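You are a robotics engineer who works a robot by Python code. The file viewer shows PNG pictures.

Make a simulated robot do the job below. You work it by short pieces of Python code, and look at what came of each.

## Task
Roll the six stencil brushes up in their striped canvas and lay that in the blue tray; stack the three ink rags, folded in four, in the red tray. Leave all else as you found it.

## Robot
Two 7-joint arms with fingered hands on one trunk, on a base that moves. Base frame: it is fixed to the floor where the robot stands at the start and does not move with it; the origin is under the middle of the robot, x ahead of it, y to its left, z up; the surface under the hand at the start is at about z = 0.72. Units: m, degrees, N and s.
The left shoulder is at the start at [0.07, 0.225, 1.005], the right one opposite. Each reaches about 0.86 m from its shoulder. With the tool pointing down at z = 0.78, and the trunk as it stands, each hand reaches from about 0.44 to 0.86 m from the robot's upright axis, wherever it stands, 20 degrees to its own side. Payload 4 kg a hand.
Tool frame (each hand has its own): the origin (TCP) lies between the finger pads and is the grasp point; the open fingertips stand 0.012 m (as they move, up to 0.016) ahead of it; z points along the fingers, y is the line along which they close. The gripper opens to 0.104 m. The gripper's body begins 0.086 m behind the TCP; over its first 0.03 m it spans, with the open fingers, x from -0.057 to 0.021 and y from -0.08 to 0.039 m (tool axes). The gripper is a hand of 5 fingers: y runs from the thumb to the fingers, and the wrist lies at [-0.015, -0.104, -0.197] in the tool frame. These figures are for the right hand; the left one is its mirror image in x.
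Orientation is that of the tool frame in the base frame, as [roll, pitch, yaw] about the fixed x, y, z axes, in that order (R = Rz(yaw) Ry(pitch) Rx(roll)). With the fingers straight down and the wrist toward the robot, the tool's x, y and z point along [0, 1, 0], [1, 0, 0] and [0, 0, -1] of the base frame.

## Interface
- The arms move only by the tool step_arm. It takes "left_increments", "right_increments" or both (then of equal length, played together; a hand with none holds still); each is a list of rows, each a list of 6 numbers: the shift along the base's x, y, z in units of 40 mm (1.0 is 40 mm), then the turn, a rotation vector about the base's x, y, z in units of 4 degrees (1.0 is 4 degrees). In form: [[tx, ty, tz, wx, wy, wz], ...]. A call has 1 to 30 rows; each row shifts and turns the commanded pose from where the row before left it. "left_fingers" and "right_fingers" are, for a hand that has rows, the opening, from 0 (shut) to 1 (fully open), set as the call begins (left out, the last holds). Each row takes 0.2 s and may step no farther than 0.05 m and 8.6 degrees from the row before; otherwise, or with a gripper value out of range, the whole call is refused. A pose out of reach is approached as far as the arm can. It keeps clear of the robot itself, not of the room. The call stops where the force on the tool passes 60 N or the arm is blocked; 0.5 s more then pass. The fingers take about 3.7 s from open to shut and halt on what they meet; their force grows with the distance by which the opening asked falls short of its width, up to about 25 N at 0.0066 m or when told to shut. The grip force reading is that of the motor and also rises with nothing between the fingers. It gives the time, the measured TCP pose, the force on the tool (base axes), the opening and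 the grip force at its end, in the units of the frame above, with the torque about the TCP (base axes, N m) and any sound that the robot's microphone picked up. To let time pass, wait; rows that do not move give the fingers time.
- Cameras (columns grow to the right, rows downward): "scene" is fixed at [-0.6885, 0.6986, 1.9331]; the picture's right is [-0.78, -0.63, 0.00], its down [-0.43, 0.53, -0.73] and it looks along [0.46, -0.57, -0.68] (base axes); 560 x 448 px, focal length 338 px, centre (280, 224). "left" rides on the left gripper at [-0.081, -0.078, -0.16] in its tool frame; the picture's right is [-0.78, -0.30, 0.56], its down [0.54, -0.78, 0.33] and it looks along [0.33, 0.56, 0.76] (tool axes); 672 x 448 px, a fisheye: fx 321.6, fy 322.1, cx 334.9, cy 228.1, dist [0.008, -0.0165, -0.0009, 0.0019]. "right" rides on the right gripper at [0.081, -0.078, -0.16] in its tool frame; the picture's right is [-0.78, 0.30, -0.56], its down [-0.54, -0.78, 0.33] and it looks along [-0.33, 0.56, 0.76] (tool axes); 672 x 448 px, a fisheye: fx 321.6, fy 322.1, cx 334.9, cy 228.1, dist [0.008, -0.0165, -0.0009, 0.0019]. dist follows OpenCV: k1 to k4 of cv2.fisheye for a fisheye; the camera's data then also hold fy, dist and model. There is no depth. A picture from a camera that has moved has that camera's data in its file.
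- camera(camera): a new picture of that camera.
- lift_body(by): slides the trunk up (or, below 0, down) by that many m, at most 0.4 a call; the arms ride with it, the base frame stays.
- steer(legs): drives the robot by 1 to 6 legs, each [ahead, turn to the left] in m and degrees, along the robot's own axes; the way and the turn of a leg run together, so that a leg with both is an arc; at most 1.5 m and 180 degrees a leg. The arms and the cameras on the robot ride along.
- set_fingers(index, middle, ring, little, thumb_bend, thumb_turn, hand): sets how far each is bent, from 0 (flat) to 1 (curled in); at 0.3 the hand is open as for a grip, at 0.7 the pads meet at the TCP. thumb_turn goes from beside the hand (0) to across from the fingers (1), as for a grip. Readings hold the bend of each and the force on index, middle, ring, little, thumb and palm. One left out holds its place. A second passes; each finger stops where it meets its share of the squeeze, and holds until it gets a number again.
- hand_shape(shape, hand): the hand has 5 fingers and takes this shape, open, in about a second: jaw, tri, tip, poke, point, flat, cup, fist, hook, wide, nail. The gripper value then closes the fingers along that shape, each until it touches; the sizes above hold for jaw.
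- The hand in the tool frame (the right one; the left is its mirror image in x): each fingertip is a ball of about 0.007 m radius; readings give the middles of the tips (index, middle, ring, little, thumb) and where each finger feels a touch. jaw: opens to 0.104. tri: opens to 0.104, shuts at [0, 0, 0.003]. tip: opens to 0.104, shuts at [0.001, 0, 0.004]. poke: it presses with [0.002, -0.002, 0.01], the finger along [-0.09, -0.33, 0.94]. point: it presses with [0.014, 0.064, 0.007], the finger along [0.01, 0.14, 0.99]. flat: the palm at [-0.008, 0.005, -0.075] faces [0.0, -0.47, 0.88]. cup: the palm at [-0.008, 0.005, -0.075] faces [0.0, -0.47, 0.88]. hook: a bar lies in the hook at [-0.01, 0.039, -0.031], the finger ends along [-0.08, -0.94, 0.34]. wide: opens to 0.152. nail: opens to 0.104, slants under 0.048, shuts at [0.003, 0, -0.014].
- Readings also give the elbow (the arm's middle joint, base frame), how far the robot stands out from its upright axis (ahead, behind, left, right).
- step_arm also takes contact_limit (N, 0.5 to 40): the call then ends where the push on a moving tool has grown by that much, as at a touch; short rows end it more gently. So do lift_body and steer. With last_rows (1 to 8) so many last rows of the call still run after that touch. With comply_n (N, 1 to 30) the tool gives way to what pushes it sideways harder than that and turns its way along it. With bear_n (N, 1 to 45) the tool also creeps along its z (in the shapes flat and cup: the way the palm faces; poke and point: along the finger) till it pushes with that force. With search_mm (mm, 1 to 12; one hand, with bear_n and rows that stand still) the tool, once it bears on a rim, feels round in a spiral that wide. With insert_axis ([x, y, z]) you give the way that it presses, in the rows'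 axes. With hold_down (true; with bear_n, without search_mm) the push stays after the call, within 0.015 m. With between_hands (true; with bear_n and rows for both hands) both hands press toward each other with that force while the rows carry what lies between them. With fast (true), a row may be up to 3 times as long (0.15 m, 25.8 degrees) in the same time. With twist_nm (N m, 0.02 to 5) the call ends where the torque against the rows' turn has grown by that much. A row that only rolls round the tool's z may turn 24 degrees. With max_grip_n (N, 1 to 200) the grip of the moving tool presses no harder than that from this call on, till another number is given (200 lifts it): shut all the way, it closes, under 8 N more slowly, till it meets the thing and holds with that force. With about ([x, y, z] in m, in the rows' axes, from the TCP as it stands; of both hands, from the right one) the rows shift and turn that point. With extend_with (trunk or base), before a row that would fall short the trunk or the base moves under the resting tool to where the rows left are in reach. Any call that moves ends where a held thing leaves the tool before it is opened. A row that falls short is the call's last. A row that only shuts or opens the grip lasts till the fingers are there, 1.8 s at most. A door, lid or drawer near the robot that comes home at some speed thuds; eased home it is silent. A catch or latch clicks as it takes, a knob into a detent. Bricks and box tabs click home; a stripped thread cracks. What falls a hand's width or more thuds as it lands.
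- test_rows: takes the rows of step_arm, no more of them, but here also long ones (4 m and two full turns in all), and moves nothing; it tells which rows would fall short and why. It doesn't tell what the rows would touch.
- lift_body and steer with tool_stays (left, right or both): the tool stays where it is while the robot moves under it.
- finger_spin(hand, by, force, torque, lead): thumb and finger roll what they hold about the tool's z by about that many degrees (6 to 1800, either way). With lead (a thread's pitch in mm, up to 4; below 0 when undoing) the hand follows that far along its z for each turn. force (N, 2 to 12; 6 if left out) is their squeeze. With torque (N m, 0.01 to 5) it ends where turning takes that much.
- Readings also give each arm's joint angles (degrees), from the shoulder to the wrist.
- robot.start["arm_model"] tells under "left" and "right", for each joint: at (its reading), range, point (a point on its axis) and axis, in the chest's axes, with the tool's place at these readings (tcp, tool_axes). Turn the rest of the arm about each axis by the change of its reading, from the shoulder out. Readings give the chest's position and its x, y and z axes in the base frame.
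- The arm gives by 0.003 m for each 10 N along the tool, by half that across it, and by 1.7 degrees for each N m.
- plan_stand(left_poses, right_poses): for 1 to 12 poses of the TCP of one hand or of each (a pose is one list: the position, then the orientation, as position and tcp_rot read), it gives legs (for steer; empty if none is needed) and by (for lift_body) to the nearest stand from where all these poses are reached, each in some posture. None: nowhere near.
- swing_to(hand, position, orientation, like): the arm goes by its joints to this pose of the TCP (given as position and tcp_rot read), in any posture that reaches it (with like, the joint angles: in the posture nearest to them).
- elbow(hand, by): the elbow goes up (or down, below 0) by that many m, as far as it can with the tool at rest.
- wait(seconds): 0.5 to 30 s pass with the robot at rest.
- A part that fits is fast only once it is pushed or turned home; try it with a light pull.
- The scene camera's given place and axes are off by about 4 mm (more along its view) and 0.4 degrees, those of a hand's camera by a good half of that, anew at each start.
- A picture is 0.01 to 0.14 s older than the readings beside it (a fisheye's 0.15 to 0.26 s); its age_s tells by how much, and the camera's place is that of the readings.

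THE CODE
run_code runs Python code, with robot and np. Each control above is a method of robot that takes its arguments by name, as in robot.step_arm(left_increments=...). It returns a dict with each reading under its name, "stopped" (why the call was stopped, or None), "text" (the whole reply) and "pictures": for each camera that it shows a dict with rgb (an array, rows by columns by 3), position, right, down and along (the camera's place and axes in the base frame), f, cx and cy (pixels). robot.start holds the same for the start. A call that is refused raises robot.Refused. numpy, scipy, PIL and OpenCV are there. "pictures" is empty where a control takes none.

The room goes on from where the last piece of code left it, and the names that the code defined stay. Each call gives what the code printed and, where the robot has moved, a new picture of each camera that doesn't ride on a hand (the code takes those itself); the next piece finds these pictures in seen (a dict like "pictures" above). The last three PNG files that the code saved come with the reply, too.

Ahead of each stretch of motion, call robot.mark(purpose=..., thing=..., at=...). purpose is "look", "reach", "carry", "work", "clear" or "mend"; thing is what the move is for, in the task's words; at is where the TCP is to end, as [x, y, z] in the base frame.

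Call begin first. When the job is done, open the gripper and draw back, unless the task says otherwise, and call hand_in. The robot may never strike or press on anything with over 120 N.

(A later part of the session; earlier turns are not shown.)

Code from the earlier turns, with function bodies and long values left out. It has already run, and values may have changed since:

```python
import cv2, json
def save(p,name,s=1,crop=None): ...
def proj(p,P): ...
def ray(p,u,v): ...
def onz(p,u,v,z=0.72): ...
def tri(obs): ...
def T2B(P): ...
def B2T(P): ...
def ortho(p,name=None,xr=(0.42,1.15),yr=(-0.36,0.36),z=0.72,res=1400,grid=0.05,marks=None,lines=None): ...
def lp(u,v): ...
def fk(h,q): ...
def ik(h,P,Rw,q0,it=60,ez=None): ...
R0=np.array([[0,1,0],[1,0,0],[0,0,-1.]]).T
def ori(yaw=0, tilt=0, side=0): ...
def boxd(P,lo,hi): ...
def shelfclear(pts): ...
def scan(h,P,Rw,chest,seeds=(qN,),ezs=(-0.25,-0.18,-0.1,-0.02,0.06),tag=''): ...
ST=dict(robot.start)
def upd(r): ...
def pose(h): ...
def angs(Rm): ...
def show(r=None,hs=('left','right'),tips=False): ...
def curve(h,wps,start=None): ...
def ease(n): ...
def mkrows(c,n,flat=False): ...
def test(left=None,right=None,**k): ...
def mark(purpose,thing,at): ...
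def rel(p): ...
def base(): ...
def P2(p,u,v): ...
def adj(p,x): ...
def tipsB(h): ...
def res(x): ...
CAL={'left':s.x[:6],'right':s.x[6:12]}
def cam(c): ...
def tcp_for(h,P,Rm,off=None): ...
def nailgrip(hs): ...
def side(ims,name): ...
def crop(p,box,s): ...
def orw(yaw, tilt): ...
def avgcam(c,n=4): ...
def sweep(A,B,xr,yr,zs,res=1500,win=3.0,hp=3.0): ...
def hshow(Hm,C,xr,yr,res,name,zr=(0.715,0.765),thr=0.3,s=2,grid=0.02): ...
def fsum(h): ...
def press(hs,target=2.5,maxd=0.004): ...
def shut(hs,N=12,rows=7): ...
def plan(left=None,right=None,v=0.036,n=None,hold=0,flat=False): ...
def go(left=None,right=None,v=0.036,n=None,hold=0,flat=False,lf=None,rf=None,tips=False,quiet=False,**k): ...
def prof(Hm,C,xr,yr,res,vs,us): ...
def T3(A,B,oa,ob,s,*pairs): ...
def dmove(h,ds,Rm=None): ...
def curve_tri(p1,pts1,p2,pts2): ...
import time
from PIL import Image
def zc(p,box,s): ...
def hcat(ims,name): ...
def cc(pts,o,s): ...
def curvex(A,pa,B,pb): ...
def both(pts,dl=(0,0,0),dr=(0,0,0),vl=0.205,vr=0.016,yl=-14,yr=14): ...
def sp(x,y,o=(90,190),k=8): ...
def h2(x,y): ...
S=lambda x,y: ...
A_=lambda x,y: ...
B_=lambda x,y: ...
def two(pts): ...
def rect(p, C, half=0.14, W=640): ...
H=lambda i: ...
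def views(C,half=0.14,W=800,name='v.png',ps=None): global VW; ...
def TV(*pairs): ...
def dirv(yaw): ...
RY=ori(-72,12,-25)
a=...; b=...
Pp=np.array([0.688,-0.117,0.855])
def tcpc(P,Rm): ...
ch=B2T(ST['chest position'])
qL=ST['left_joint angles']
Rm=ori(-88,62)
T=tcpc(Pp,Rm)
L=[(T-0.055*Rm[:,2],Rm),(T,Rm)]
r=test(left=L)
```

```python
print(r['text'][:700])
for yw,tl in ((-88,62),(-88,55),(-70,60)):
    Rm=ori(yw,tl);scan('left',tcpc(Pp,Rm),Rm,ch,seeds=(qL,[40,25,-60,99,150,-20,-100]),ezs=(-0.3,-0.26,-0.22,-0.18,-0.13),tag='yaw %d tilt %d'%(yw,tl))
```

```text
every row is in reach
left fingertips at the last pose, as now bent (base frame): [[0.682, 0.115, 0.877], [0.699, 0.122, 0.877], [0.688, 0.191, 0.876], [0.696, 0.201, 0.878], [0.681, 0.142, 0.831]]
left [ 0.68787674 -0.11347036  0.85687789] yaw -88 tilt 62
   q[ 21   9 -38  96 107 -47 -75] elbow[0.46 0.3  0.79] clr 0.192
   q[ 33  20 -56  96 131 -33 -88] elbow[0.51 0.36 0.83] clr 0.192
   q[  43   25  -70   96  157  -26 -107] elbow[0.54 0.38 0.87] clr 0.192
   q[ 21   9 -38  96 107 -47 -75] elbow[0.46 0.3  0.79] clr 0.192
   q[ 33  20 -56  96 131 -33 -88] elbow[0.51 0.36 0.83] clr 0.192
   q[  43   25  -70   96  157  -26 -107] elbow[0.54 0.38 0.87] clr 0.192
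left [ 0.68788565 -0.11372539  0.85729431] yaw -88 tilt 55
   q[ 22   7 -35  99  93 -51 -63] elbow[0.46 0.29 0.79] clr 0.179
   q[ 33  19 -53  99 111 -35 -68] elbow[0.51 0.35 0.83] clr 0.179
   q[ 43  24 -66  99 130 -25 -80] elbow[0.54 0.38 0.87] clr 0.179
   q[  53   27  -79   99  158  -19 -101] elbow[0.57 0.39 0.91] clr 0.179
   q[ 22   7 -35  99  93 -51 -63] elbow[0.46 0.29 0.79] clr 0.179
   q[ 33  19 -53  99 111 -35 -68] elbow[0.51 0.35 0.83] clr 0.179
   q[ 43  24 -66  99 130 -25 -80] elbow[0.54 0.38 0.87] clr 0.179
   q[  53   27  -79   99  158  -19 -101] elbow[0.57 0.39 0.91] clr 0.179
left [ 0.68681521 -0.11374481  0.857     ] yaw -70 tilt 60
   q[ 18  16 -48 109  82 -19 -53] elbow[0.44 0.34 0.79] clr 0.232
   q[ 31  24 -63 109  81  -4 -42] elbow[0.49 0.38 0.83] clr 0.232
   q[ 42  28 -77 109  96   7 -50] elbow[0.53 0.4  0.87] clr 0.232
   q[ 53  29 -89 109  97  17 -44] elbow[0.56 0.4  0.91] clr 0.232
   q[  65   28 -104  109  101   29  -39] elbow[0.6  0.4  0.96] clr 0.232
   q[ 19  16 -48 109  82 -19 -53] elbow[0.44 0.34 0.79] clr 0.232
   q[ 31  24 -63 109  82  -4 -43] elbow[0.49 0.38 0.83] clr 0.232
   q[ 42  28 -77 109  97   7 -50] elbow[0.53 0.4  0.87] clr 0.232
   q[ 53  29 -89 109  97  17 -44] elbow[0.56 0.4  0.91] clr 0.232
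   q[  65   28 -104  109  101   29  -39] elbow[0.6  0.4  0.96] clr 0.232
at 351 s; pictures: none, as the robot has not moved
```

```python
a=cam('left'); b=cam('right'); s=cam('scene')
save(a,'a.png',1.5); save(b,'b.png',1.5); save(s,'s.png',2)
print(pose('left'),pose('right'))
```

```text
(array([ 0.72956549, -0.03530512,  0.8656    ]), array([[ 0.88909682,  0.30281773, -0.34323208],
       [ 0.19710802, -0.93008385, -0.30998784],
       [-0.41310443,  0.20795541, -0.8866224 ]])) (array([ 0.74516451, -0.14993688,  1.0505    ]), array([[-0.17879976,  0.97839735, -0.10377506],
       [ 0.98387155,  0.17836121, -0.01356656],
       [ 0.00523596, -0.10452703, -0.99450826]]))
at 351 s; pictures: a.png, b.png, s.png
```

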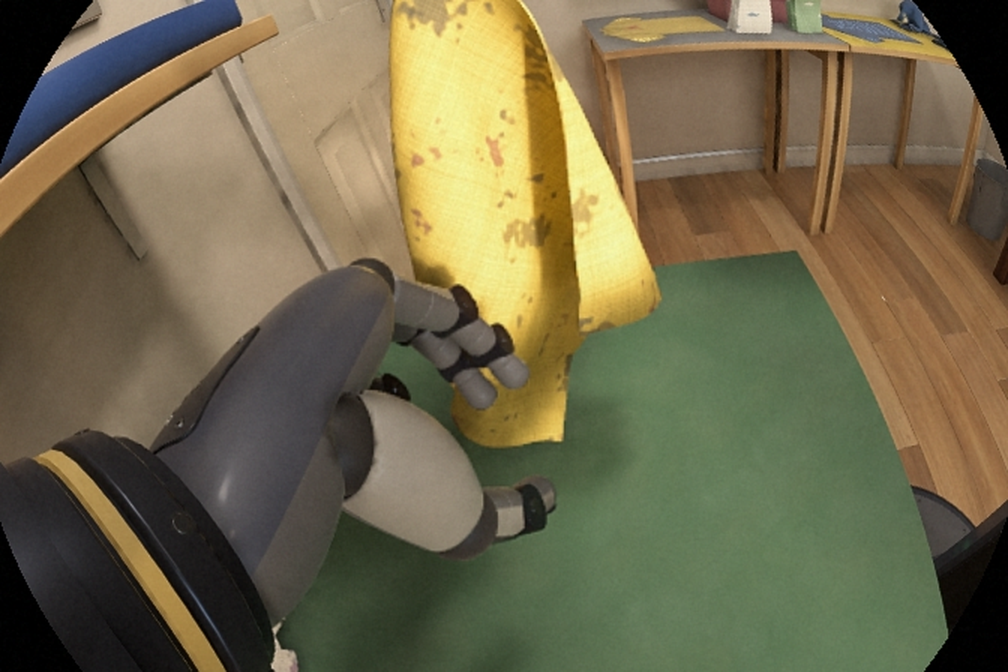

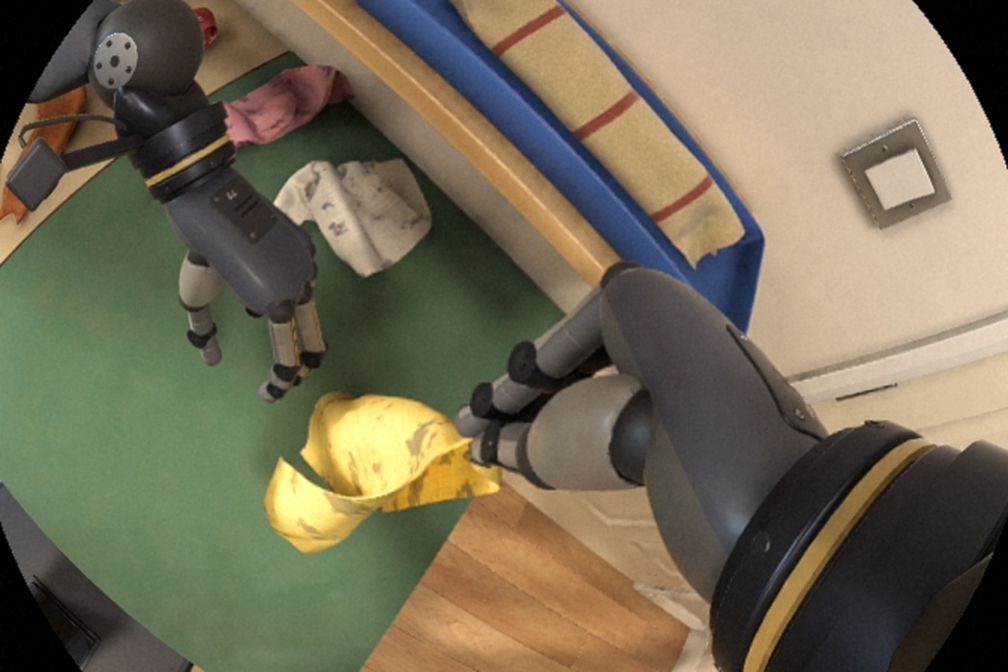

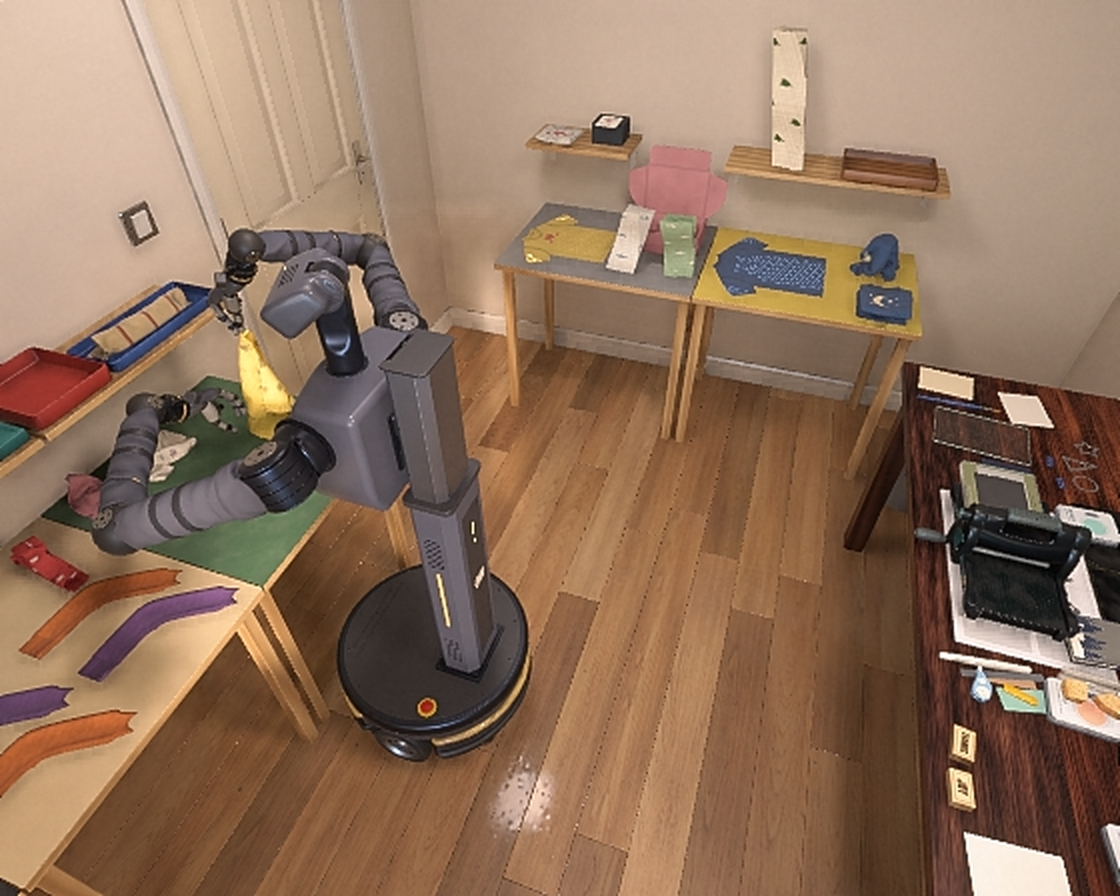

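```python
a=avgcam('left'); b=avgcam('right')
views((0.70,-0.11,0.85),half=0.12,W=750)
print(R0, CAL.keys())
```

```text
[[ 0.  1.  0.]
 [ 1.  0.  0.]
 [ 0.  0. -1.]] dict_keys(['left', 'right'])
at 351 s; pictures: v.png
```

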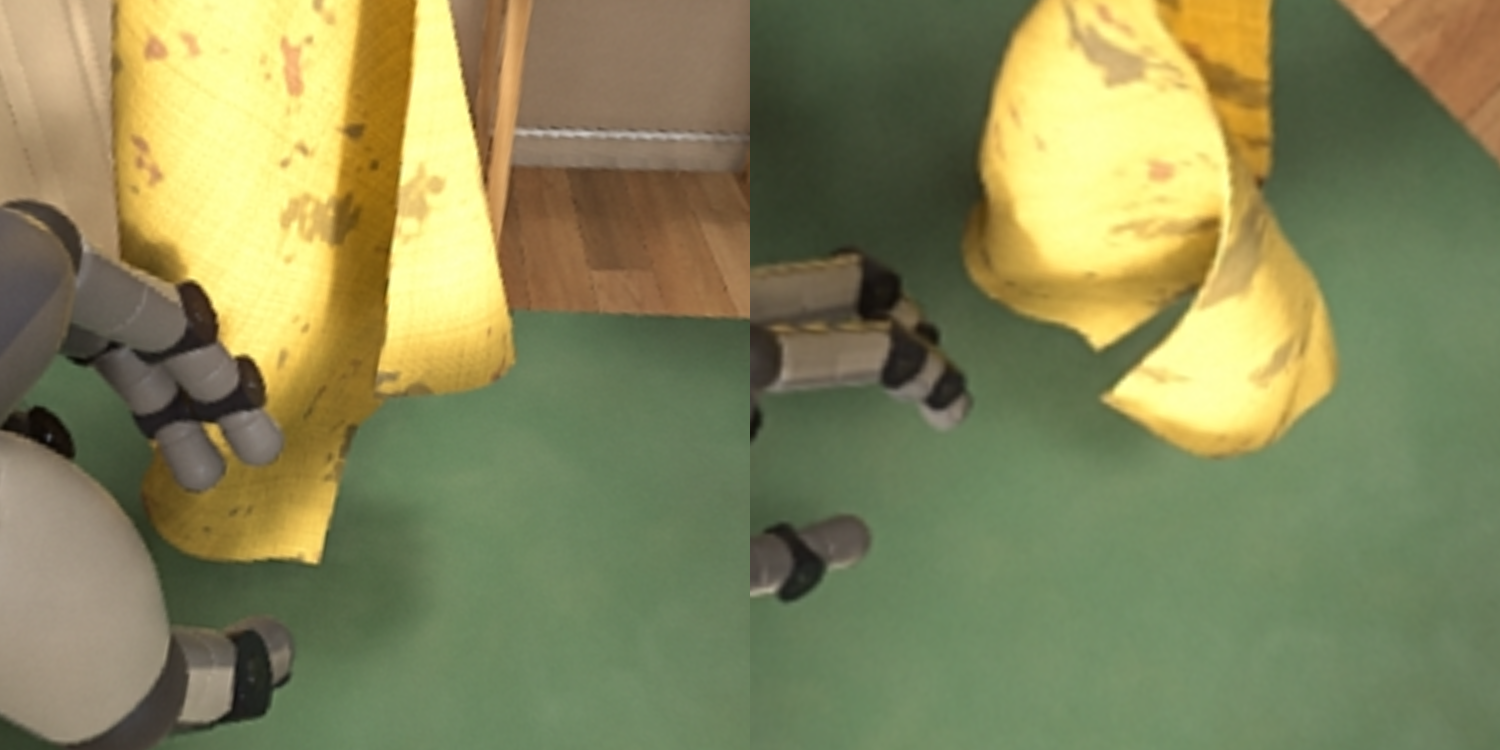

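```python
TV(('C3',376,394,1102,399))
def trace(L,Rr):
    # L: points in the left view; Rr: polyline in the right view
    Rr=np.array(Rr,float);t=np.linspace(0,len(Rr)-1,200);Q=np.c_[np.interp(t,range(len(Rr)),Rr[:,0]),np.interp(t,range(len(Rr)),Rr[:,1])]
    for x,y in L:
        best=None
        for qx,qy in Q:
            X,e=tri([(VW[0][0],*VW[0][1](x-VW[0][2],y)),(VW[1][0],*VW[1][1](qx-VW[1][2],qy))])
            err=np.abs(e[0]).sum()+np.abs(e[1]).sum()
            if best is None or err<best[0]:best=(err,B2T(X),qx,qy)
        print((x,y),np.round(best[1],4),round(best[0],1),np.round(best[2:]))
trace([(381,350),(388,290),(396,200),(405,120)],[(1102,399),(1160,345),(1200,290),(1225,220),(1222,140),(1190,60)])
trace([(410,394),(440,392),(480,386),(510,368)],[(1102,399),(1150,432),(1190,452),(1225,456),(1275,440),(1330,392)])
print(B2T(a['position']),B2T(b['position']))
```

```text
C3 [ 0.6989 -0.0993  0.8521] [ 0. -0.]
(381, 350) [ 0.6975 -0.1003  0.8696] 0.0 [1106.  395.]
(388, 290) [ 0.6957 -0.1002  0.8919] 0.0 [1109.  392.]
(396, 200) [ 0.6946 -0.1186  0.9088] 0.0 [1161.  343.]
(405, 120) [ 0.6927 -0.1161  0.9333] 0.0 [1162.  342.]
(410, 394) [ 0.6885 -0.1018  0.8502] 0.2 [1130.  418.]
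(440, 392) [ 0.679  -0.1044  0.849 ] 0.1 [1156.  435.]
(480, 386) [ 0.666  -0.1102  0.8466] 0.0 [1197.  453.]
(510, 368) [ 0.6546 -0.126   0.8402] 0.0 [1255.  447.]
[0.68964345 0.06770602 1.02271545] [ 0.66890544 -0.08139413  1.22390805]
at 351 s; pictures: none, as the robot has not moved
```

```python
a=avgcam('left',8); b=avgcam('right',8)
views((0.68,-0.125,0.865),half=0.06,W=750)
im=np.array(Image.open('v.png')).astype(float)
g=im[...,2]*1.0+im[...,1]*0.6
g=np.clip((g-180)/(400-180),0,1)*255
Image.fromarray(g.astype(np.uint8)).save('g.png')
```

```text
at 351 s; pictures: v.png, g.png
```

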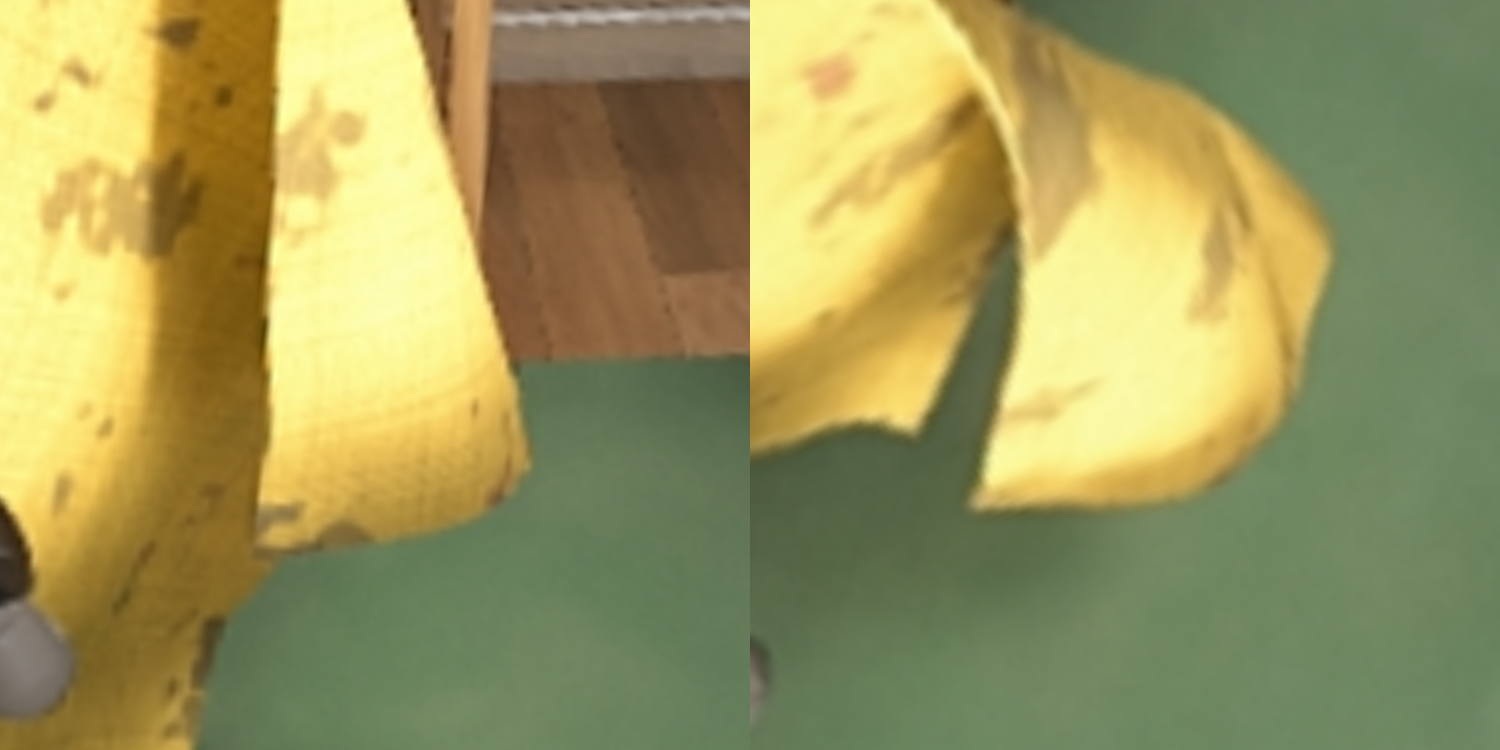

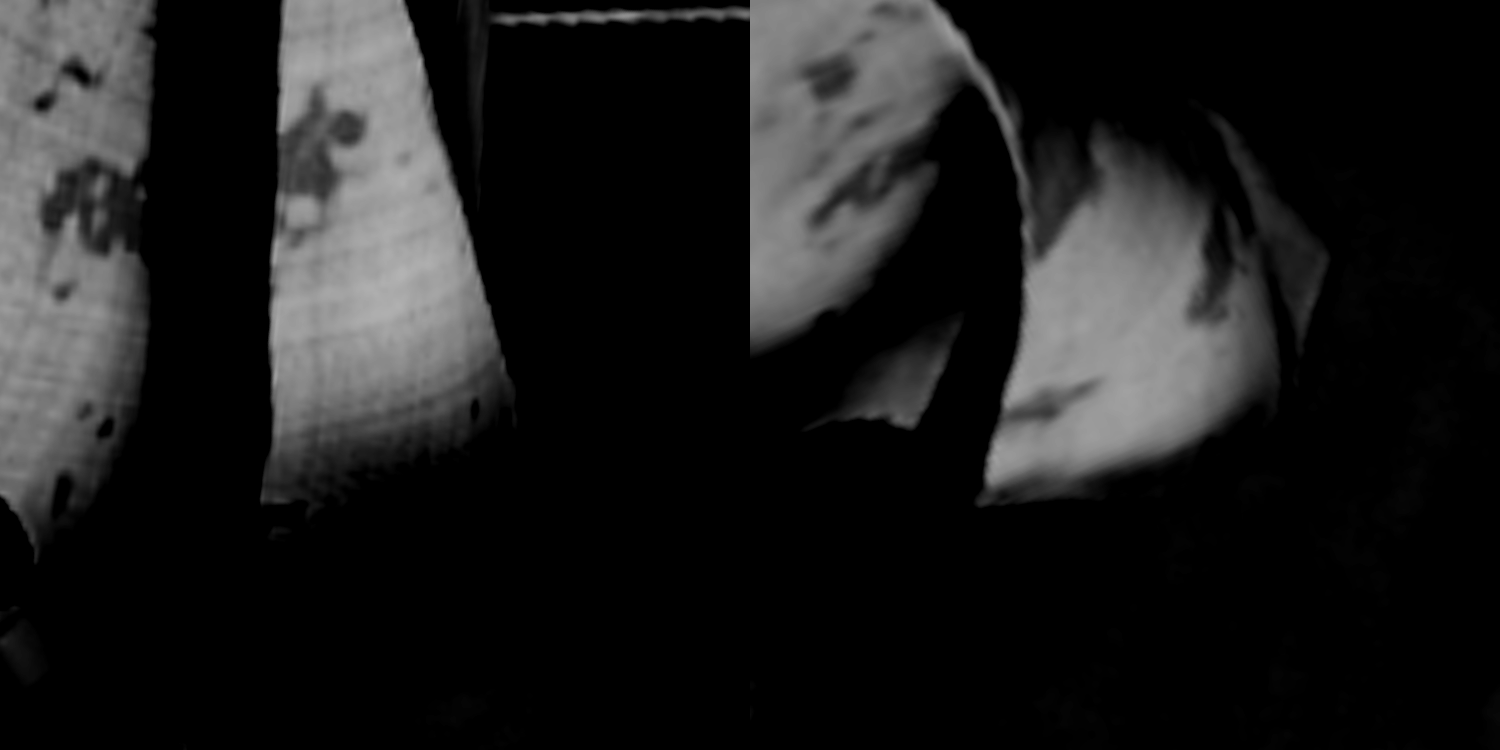

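```python
TV(('tip',255,548,975,505),('blobA',345,127,1088,384),('bigA',308,165,1042,406),('edgeA',277,165,1006,415),('altB',283,516,1042,406),('altB2',303,508,1095,383),('altC',345,127,1210,305),('altD',308,165,1055,170),('spot',475,408,1225,455))
# dense check: plane sweep between the two views
def warp(p,C,n,half=0.05,W=400):
    n=np.array(n,float);n/=np.linalg.norm(n);e1=np.cross([0,0,1.],n);e1/=np.linalg.norm(e1);e2=np.cross(n,e1)
    g=(np.arange(W)+.5)/W*2*half-half
    P=T2B(np.array(C)+g[None,:,None]*e1-g[:,None,None]*e2)
    uv=proj(p,P).astype(np.float32)
    return Image.fromarray(cv2.remap(p['rgb'],uv[...,0],uv[...,1],cv2.INTER_CUBIC))
hcat([warp(p,(0.685,-0.107,0.89),(-0.3,0.93,0.2),0.07,500) for p in (a,b)],'w.png')
print(list(ST.keys()))
```

```text
tip [ 0.6991 -0.0995  0.8525] [ 0.4 -0. ]
blobA [ 0.6837 -0.1164  0.9153] [ 1.1 -0.1]
bigA [ 0.6891 -0.1122  0.9121] [ 0.8 -0. ]
edgeA [ 0.6933 -0.1096  0.9138] [ 0.6 -0. ]
altB [ 0.6943 -0.1194  0.8395] [ 1.5 -0.1]
altB2 [ 0.6889 -0.1261  0.8346] [ 4.  -0.3]
altC [ 0.6767 -0.133   0.9055] [10.1 -1.2]
altD [ 0.6933 -0.1492  0.8899] [-4.8  0.2]
spot [ 0.6629 -0.1167  0.8642] [ 2.2 -0.1]
['stopped', 'text', 'time_s', 'left_position', 'left_tcp_rot', 'left_ft_force', 'left_torque', 'left_gripper_width', 'left_finger_force', 'left_shape', 'left_bend', 'left_finger forces', 'left_fingertips', 'left_joint angles', 'left_elbow', 'right_position', 'right_tcp_rot', 'right_ft_force', 'right_torque', 'right_gripper_width', 'right_finger_force', 'right_shape', 'right_bend', 'right_finger forces', 'right_fingertips', 'right_joint angles', 'right_elbow', 'trunk travel left (down, up)', 'robot x, y, heading', 'stands out', 'chest position', 'chest axes', 'pictures', 'arm_model', "left joints allow a turn about the tool's z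 of", "right joints allow a turn about the tool's z of", 'left_mean force', 'left_touch', 'right_mean force', 'right_touch', 'stopped in row 4 (left hand)', 'stopped in row 6 (right hand)']
at 351 s; pictures: w.png
```

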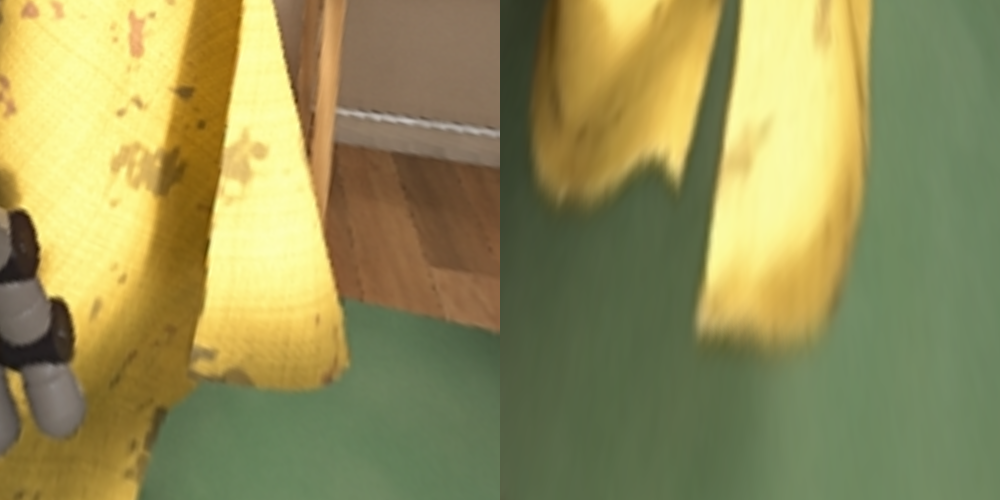

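```python
views((0.73,-0.14,0.88),half=0.11,W=750)
print(ST['left_fingertips'],ST['left_bend'])
```

```text
[[-0.0093, 0.0258, 0.004], [0.009, 0.0262, 0.0038], [0.0246, -0.007, -0.0568], [0.036, -0.0078, -0.0626], [0.0, -0.0273, 0.0029]] [0.55, 0.56, 0.95, 0.96, 0.56, 1.0]
at 351 s; pictures: v.png
```

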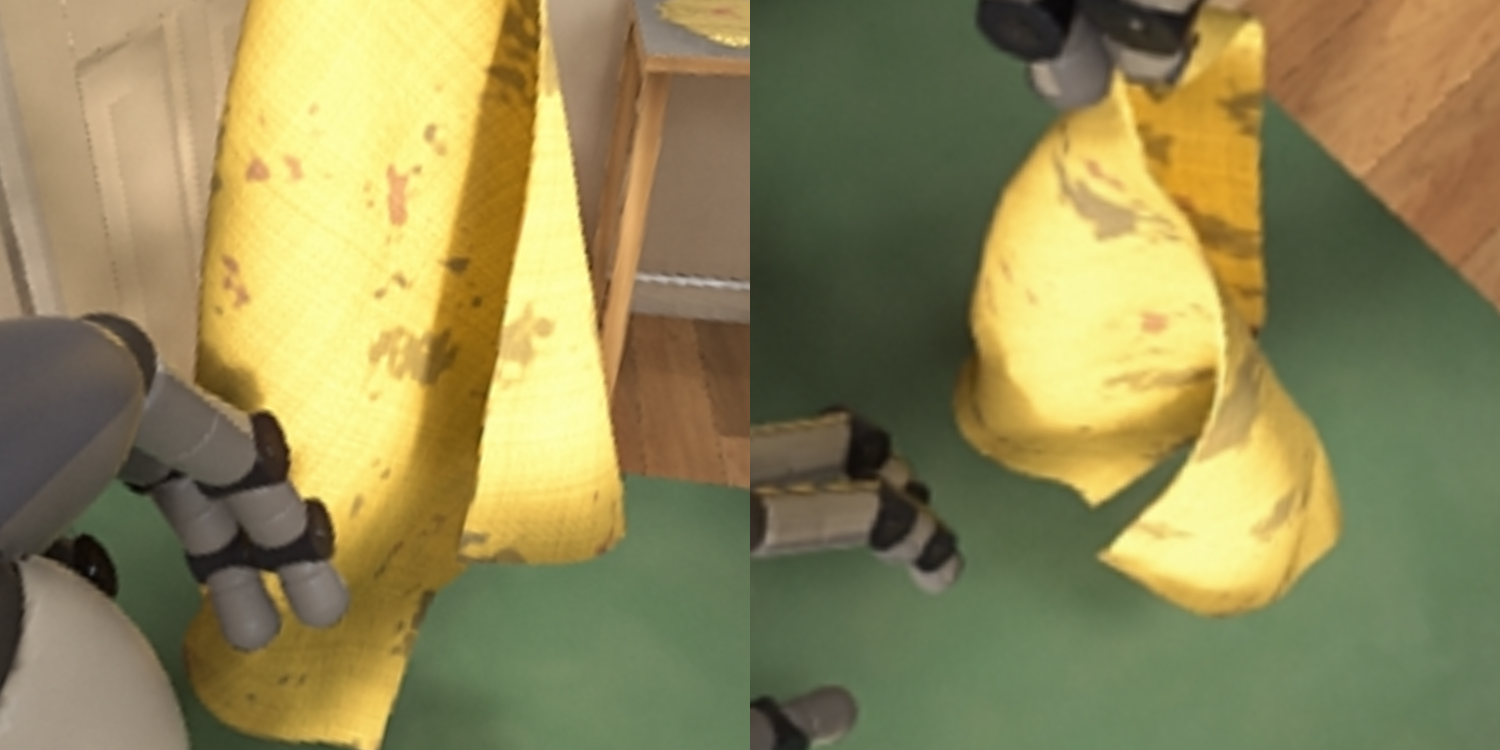

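```python
TV(('pink',398,200,1155,322),('olive',410,355,1160,378),('p2',258,170,1003,268),('p3',235,285,1010,300),('low',380,748,1092,504))
nrm=np.array([-0.3,0.93,0.2])
for yaw,tilt,side in [(-72,12,-25),(-72,20,-35),(-72,25,-40),(-65,20,-45),(-60,20,-45),(-60,10,-50)]:
    Rm=ori(yaw,tilt,side)
    Pp=np.array([0.684,-0.106,0.866])
    T_=tcpc(Pp,Rm)
    pre=T_+np.array([0.95,0.31,0])*0.035+np.array([0,0,0.01])
    print(yaw,tilt,side,'y',np.round(Rm[:,1],2),'z',np.round(Rm[:,2],2),'knuckle',np.round(T_+Rm@[-0.015,0.055,-0.07],3),np.round(T_+Rm@[0.05,0.055,-0.07],3),'wrist',np.round(T_+Rm@[0.015,-0.104,-0.197],3),'cam',np.round(T_+Rm@[-0.081,-0.078,-0.16],3))
    r=test(left=[(pre,Rm),(T_,Rm)])
```

```text
pink [ 0.725  -0.146   0.9323] [-0.2  0. ]
olive [ 0.7209 -0.146   0.8842] [-0.5  0. ]
p2 [ 0.757  -0.1261  0.9459] [-1.3  0.1]
p3 [ 0.7626 -0.126   0.9131] [ 3.1 -0.3]
low [ 0.725  -0.1181  0.7295] [-1.3  0. ]
-72 12 -25 y [ 0.3  -0.93  0.21] z [-0.34 -0.31 -0.89] knuckle [ 0.713 -0.137  0.949] [ 0.771 -0.124  0.922] wrist [0.735 0.056 1.016] cam [6.450e-01 1.000e-03 1.029e+00]
3 rows: every row is in reach
-72 20 -35 y [ 0.29 -0.89  0.34] z [-0.46 -0.44 -0.77] knuckle [ 0.721 -0.123  0.95 ] [ 0.776 -0.119  0.915] wrist [0.759 0.077 0.977] cam [0.669 0.031 1.009]
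3 rows: every row is in reach
-72 25 -40 y [ 0.28 -0.86  0.42] z [-0.51 -0.51 -0.69] knuckle [ 0.725 -0.116  0.949] [ 0.778 -0.117  0.911] wrist [0.77  0.085 0.953] cam [0.68  0.046 0.994]
5 rows: every row is in reach
-65 20 -45 y [ 0.4  -0.85  0.34] z [-0.54 -0.52 -0.66] knuckle [ 0.735 -0.116  0.944] [ 0.783 -0.111  0.901] wrist [0.762 0.088 0.954] cam [0.681 0.039 1.002]
5 rows: every row is in reach
-60 20 -45 y [ 0.47 -0.81  0.34] z [-0.49 -0.56 -0.66] knuckle [ 0.735 -0.111  0.944] [ 0.783 -0.102  0.901] wrist [0.745 0.094 0.954] cam [0.669 0.038 1.002]
6 rows: every row is in reach
-60 10 -50 y [ 0.49 -0.85  0.17] z [-0.61 -0.48 -0.63] knuckle [ 0.747 -0.121  0.934] [ 0.787 -0.107  0.885] wrist [0.764 0.082 0.964] cam [0.695 0.022 1.017]
6 rows: every row is in reach
at 351 s; pictures: scene
```

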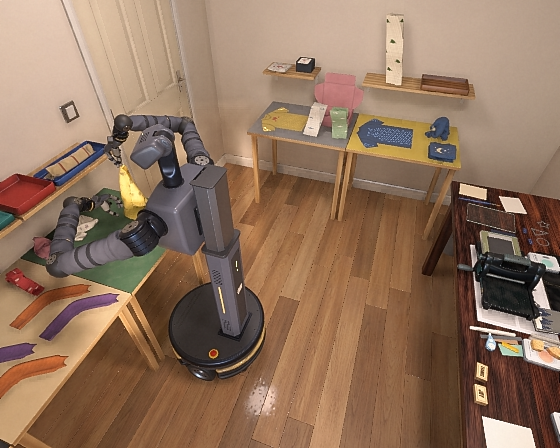

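```python
Rm=ori(-62,20,-45)
Pp=np.array([0.6825,-0.1055,0.867]);T_=tcpc(Pp,Rm)
mark('reach','yellow ink rag, second corner',T_)
r=go(left=[((0.724,-0.082,0.877),ori(-64,19,-42)),((0.706,-0.098,0.872),Rm),(T_,Rm)],v=0.025,lf=0.3,tips=True)
a=avgcam('left'); b=avgcam('right')
views((0.69,-0.11,0.87),half=0.07,W=750)
```

```text
left [ 0.6847 -0.1032  0.8688] [-61.8  20.  -45.1] F [3.3, 0.8, -2.7] w 0.0291 gf 0.0 [0.0, 0.1, 0.0, 0.1, 0.0, 0.1] q [ 57  21 -69  92 111 -44 -10] elb [0.6  0.36 0.92]
   tips [[-0.0087, 0.023, 0.0049], [0.0091, 0.0218, 0.0039], [0.0254, -0.0069, -0.055], [0.0363, -0.007, -0.0615], [0.0001, -0.0245, 0.0036]] [0.57, 0.58, 0.95, 0.96, 0.59, 1.0]
t 352.7
at 356 s; pictures: scene, v.png
```

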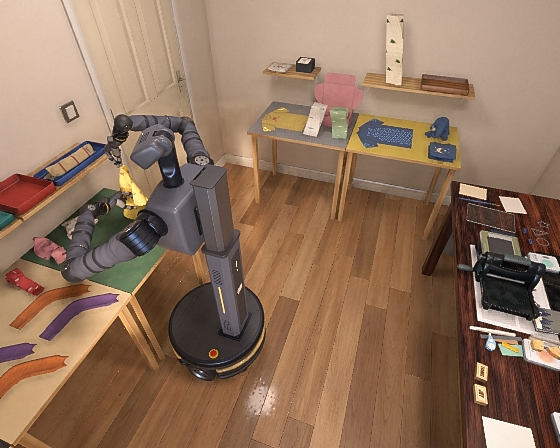

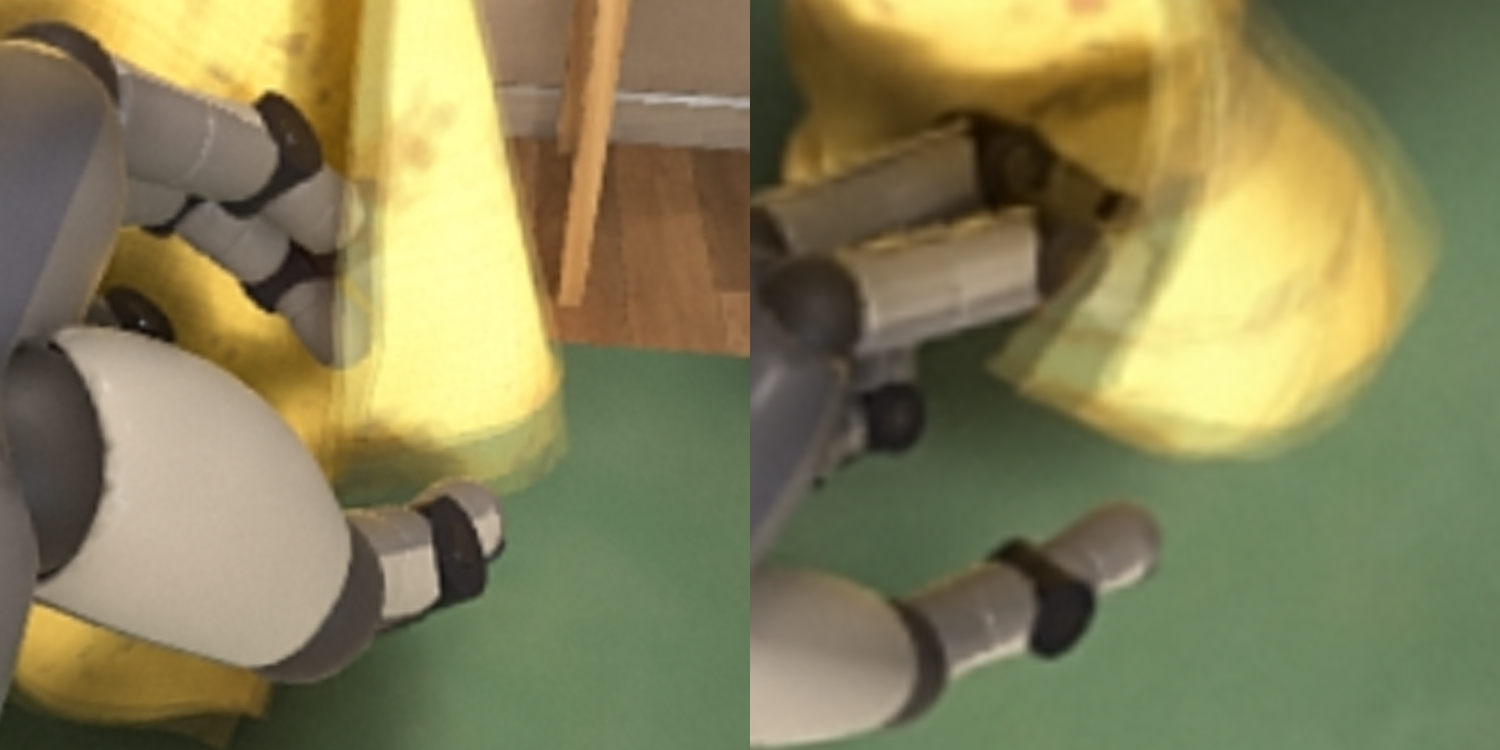

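```python
a=cam('left'); b=cam('right')
views((0.69,-0.11,0.87),half=0.07,W=750)
```

```text
at 359 s; pictures: v.png
```

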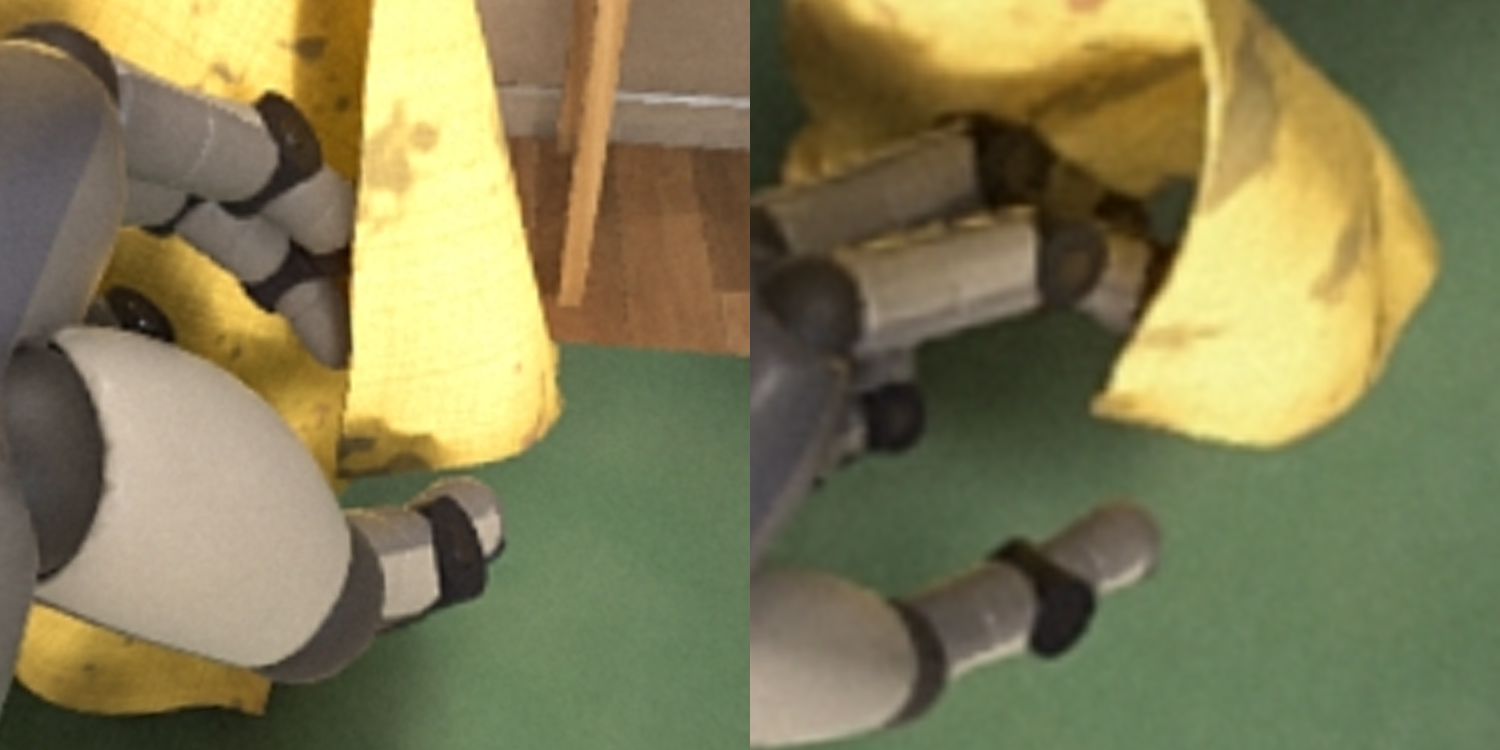

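```python
a=cam('left'); b=cam('right')
views((0.69,-0.11,0.87),half=0.07,W=750)
o=TV(('tip',338,477,1093,407),('stain',392,165,1178,333),('thumb',470,512,1125,535))
p,Rm=pose('left')
for t in ST['left_fingertips']: print(np.round(p+Rm@np.array(t),4))
print('tip in tool',np.round(Rm.T@(o['tip']-p),4),'stain',np.round(Rm.T@(o['stain']-p),4))
```

```text
tip [ 0.6943 -0.1027  0.8491] [3.  0.4]
stain [ 0.6862 -0.1175  0.9102] [3.1 0.4]
thumb [ 0.6714 -0.0861  0.8612] [-1.6 -0.2]
[ 0.6861 -0.1259  0.8792]
[ 0.6992 -0.1222  0.8676]
[ 0.7284 -0.0642  0.886 ]
[ 0.7397 -0.0593  0.8831]
[ 0.6721 -0.0849  0.858 ]
tip in tool [ 0.0202 -0.0029  0.0079] stain [-0.0282  0.0267 -0.0204]
at 359 s; pictures: v.png
```

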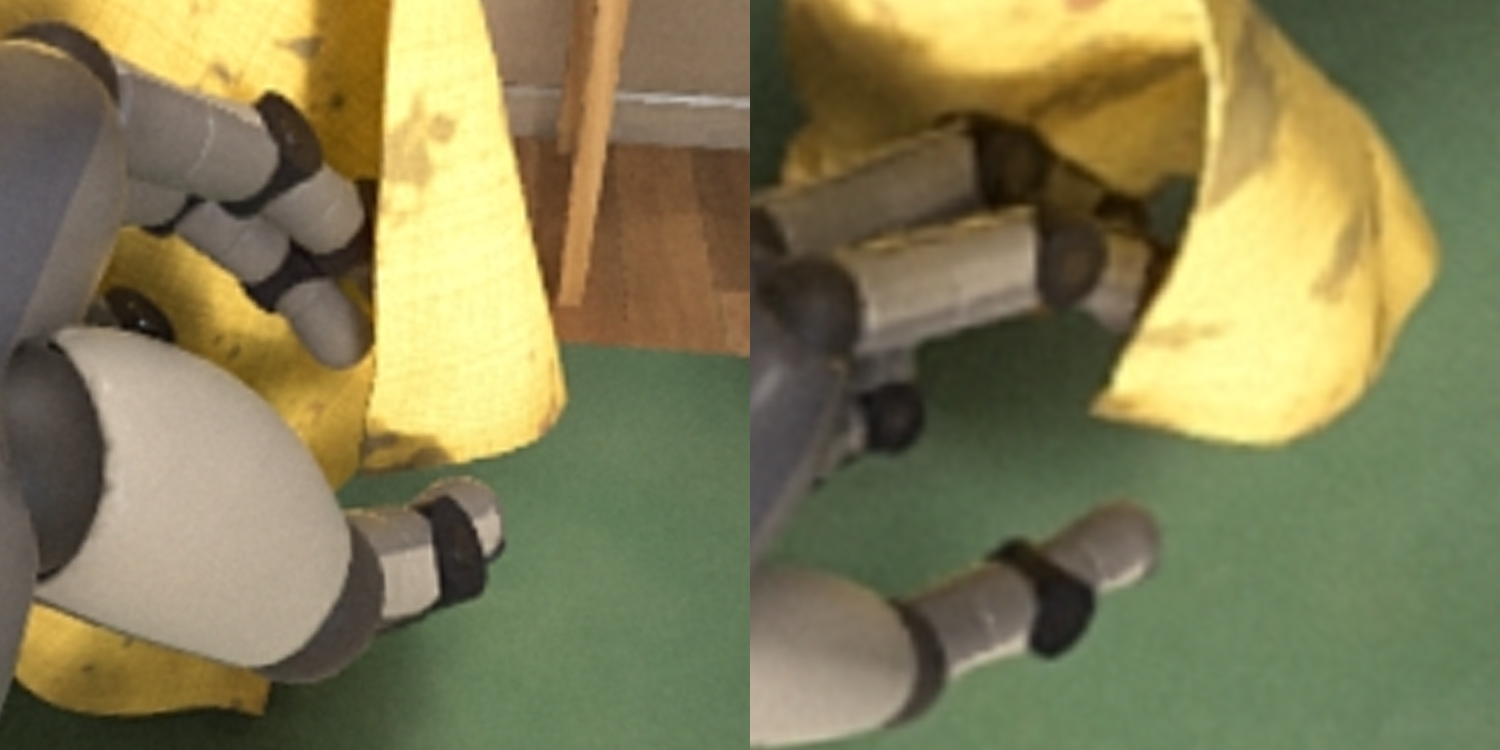

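```python
Rm=ori(-62,20,-45)
T2=T_+np.array([-0.009,-0.002,-0.003])
mark('reach','yellow ink rag, second corner',T2)
r=go(left=[(T2,Rm)],n=3,quiet=True)
shut(['left'],12,7)
a=cam('left'); b=cam('right')
views((0.68,-0.11,0.865),half=0.06,W=750)
```

```text
left [ 0.6759 -0.105   0.8665] [-62.4  20.  -45.1] F [4.5, 2.0, -0.6] w 0.0 gf 12.0 [0.0, 0.0, 0.0, 0.0, 0.0, 0.0] q [ 56  22 -69  94 111 -44 -10] elb [0.59 0.36 0.92]
   tips [[-0.0101, 0.001, 0.004], [0.0059, 0.0041, 0.0048], [0.0241, -0.0056, -0.0641], [0.0362, -0.0062, -0.0684], [-0.0014, -0.0093, 0.0047]] [0.7, 0.7, 1.0, 1.0, 0.7, 1.0]
t 362.7
at 364 s; pictures: scene, v.png
```

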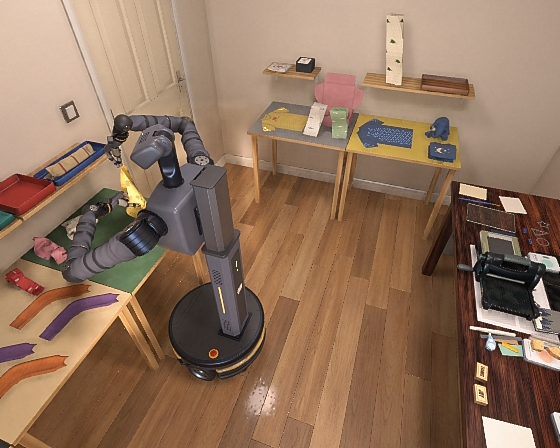

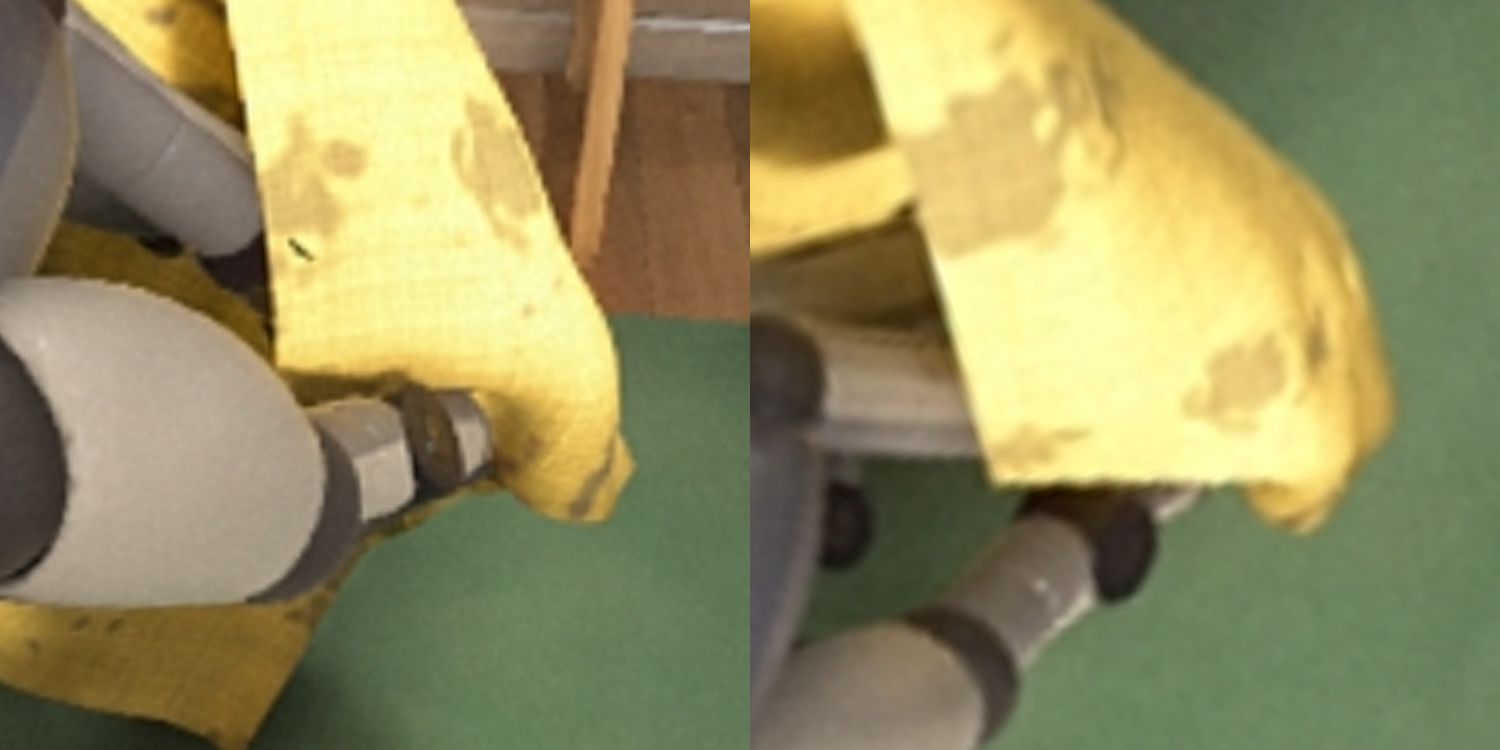

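```python
Lw=[((0.690,0.030,0.900),ori(-38,10,-25)),((0.715,0.100,0.975),ori(-12,0,0))]
Rw_=[((0.730,-0.128,1.012),ori(10,-4)),((0.715,-0.103,0.975),ori(12,-2))]
r=test(left=Lw,right=Rw_,v=0.03)
if 'every row is in reach' in r['text']:
    mark('work','yellow ink rag, spread by two corners',Lw[-1][0])
    r=go(left=Lw,right=Rw_,v=0.03,tips=True)
    a=cam('left'); b=cam('right')
    hcat([Image.fromarray(p['rgb']).resize((840,560),Image.LANCZOS) for p in (a,b)],'ab.png')
```

```text
15 rows: every row is in reach
left [0.7148 0.0995 0.9754] [-12.    0.   -0.2] F [4.5, -0.2, -4.9] w 0.0 gf 11.7 [0.0, 0.0, 0.0, 0.0, 0.0, 0.0] q [ 94  37 -76 126  66 -92  75] elb [0.6  0.44 1.11]
   tips [[-0.0101, 0.001, 0.004], [0.0059, 0.0041, 0.0048], [0.0253, -0.0039, -0.0656], [0.0374, -0.0046, -0.0695], [-0.0014, -0.0093, 0.0047]] [0.7, 0.7, 1.0, 1.0, 0.7, 1.0]
right [ 0.7153 -0.1033  0.9754] [11.7 -2.   0.2] F [0.5, 1.1, -0.3] w 0.0 gf 11.7 [0.0, 0.0, 0.1, 0.1, 0.1, 0.0] q [  96   50  -77  128 -108   87 -115] elb [ 0.55 -0.43  1.11]
   tips [[0.0084, -0.0003, 0.0028], [-0.0096, 0.0041, 0.0057], [-0.0244, -0.0037, -0.0648], [-0.0369, -0.0062, -0.0697], [-0.0027, -0.0062, 0.0038]] [0.71, 0.7, 1.0, 1.0, 0.7, 1.0]
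t 367.4
at 368 s; pictures: scene, ab.png
```

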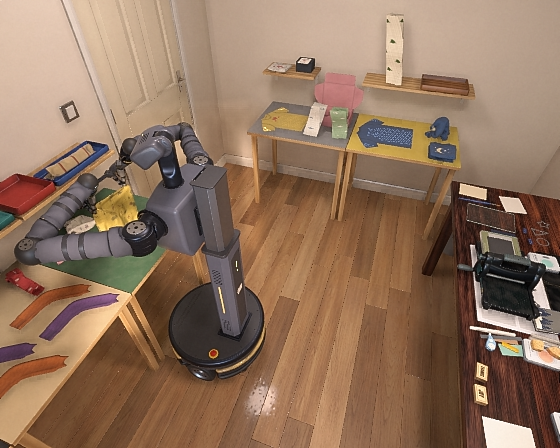

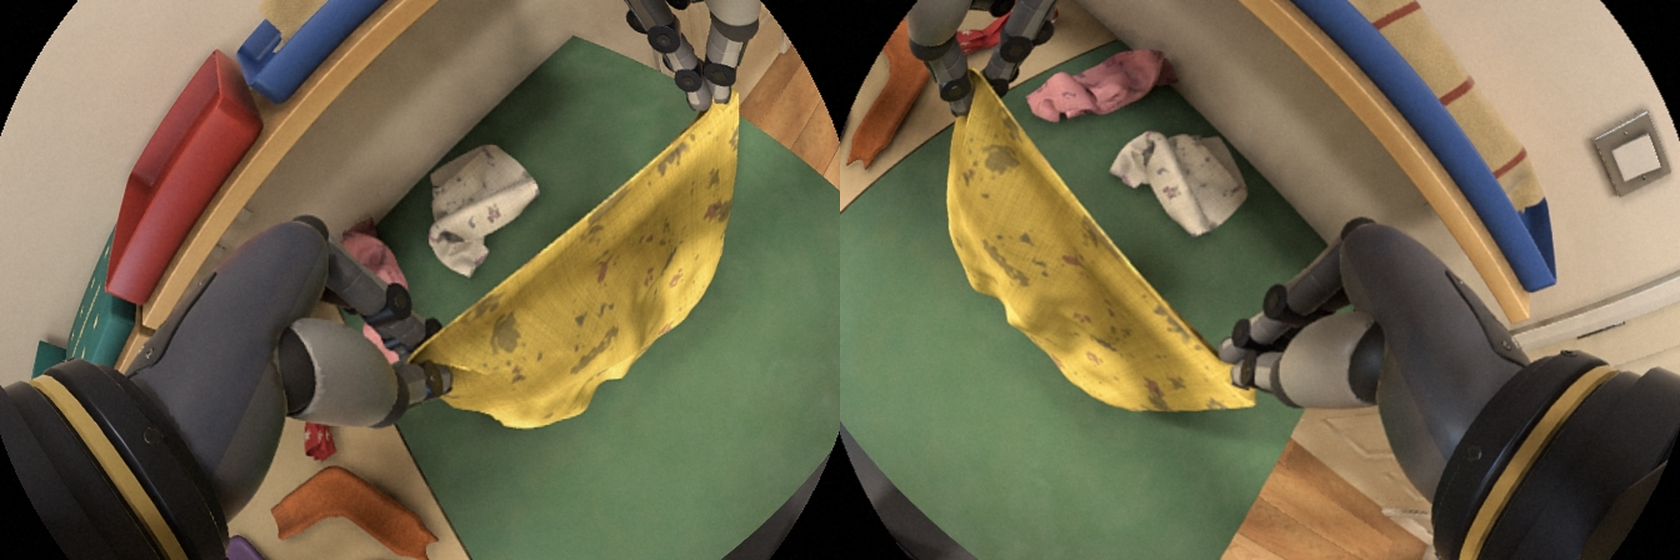

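```python
a=cam('left'); b=cam('right'); s=cam('scene')
views((0.70,0.0,0.85),half=0.16,W=800)
save(s,'s.png',5,crop=(40,140,220,280))
```

```text
at 369 s; pictures: v.png, s.png
```

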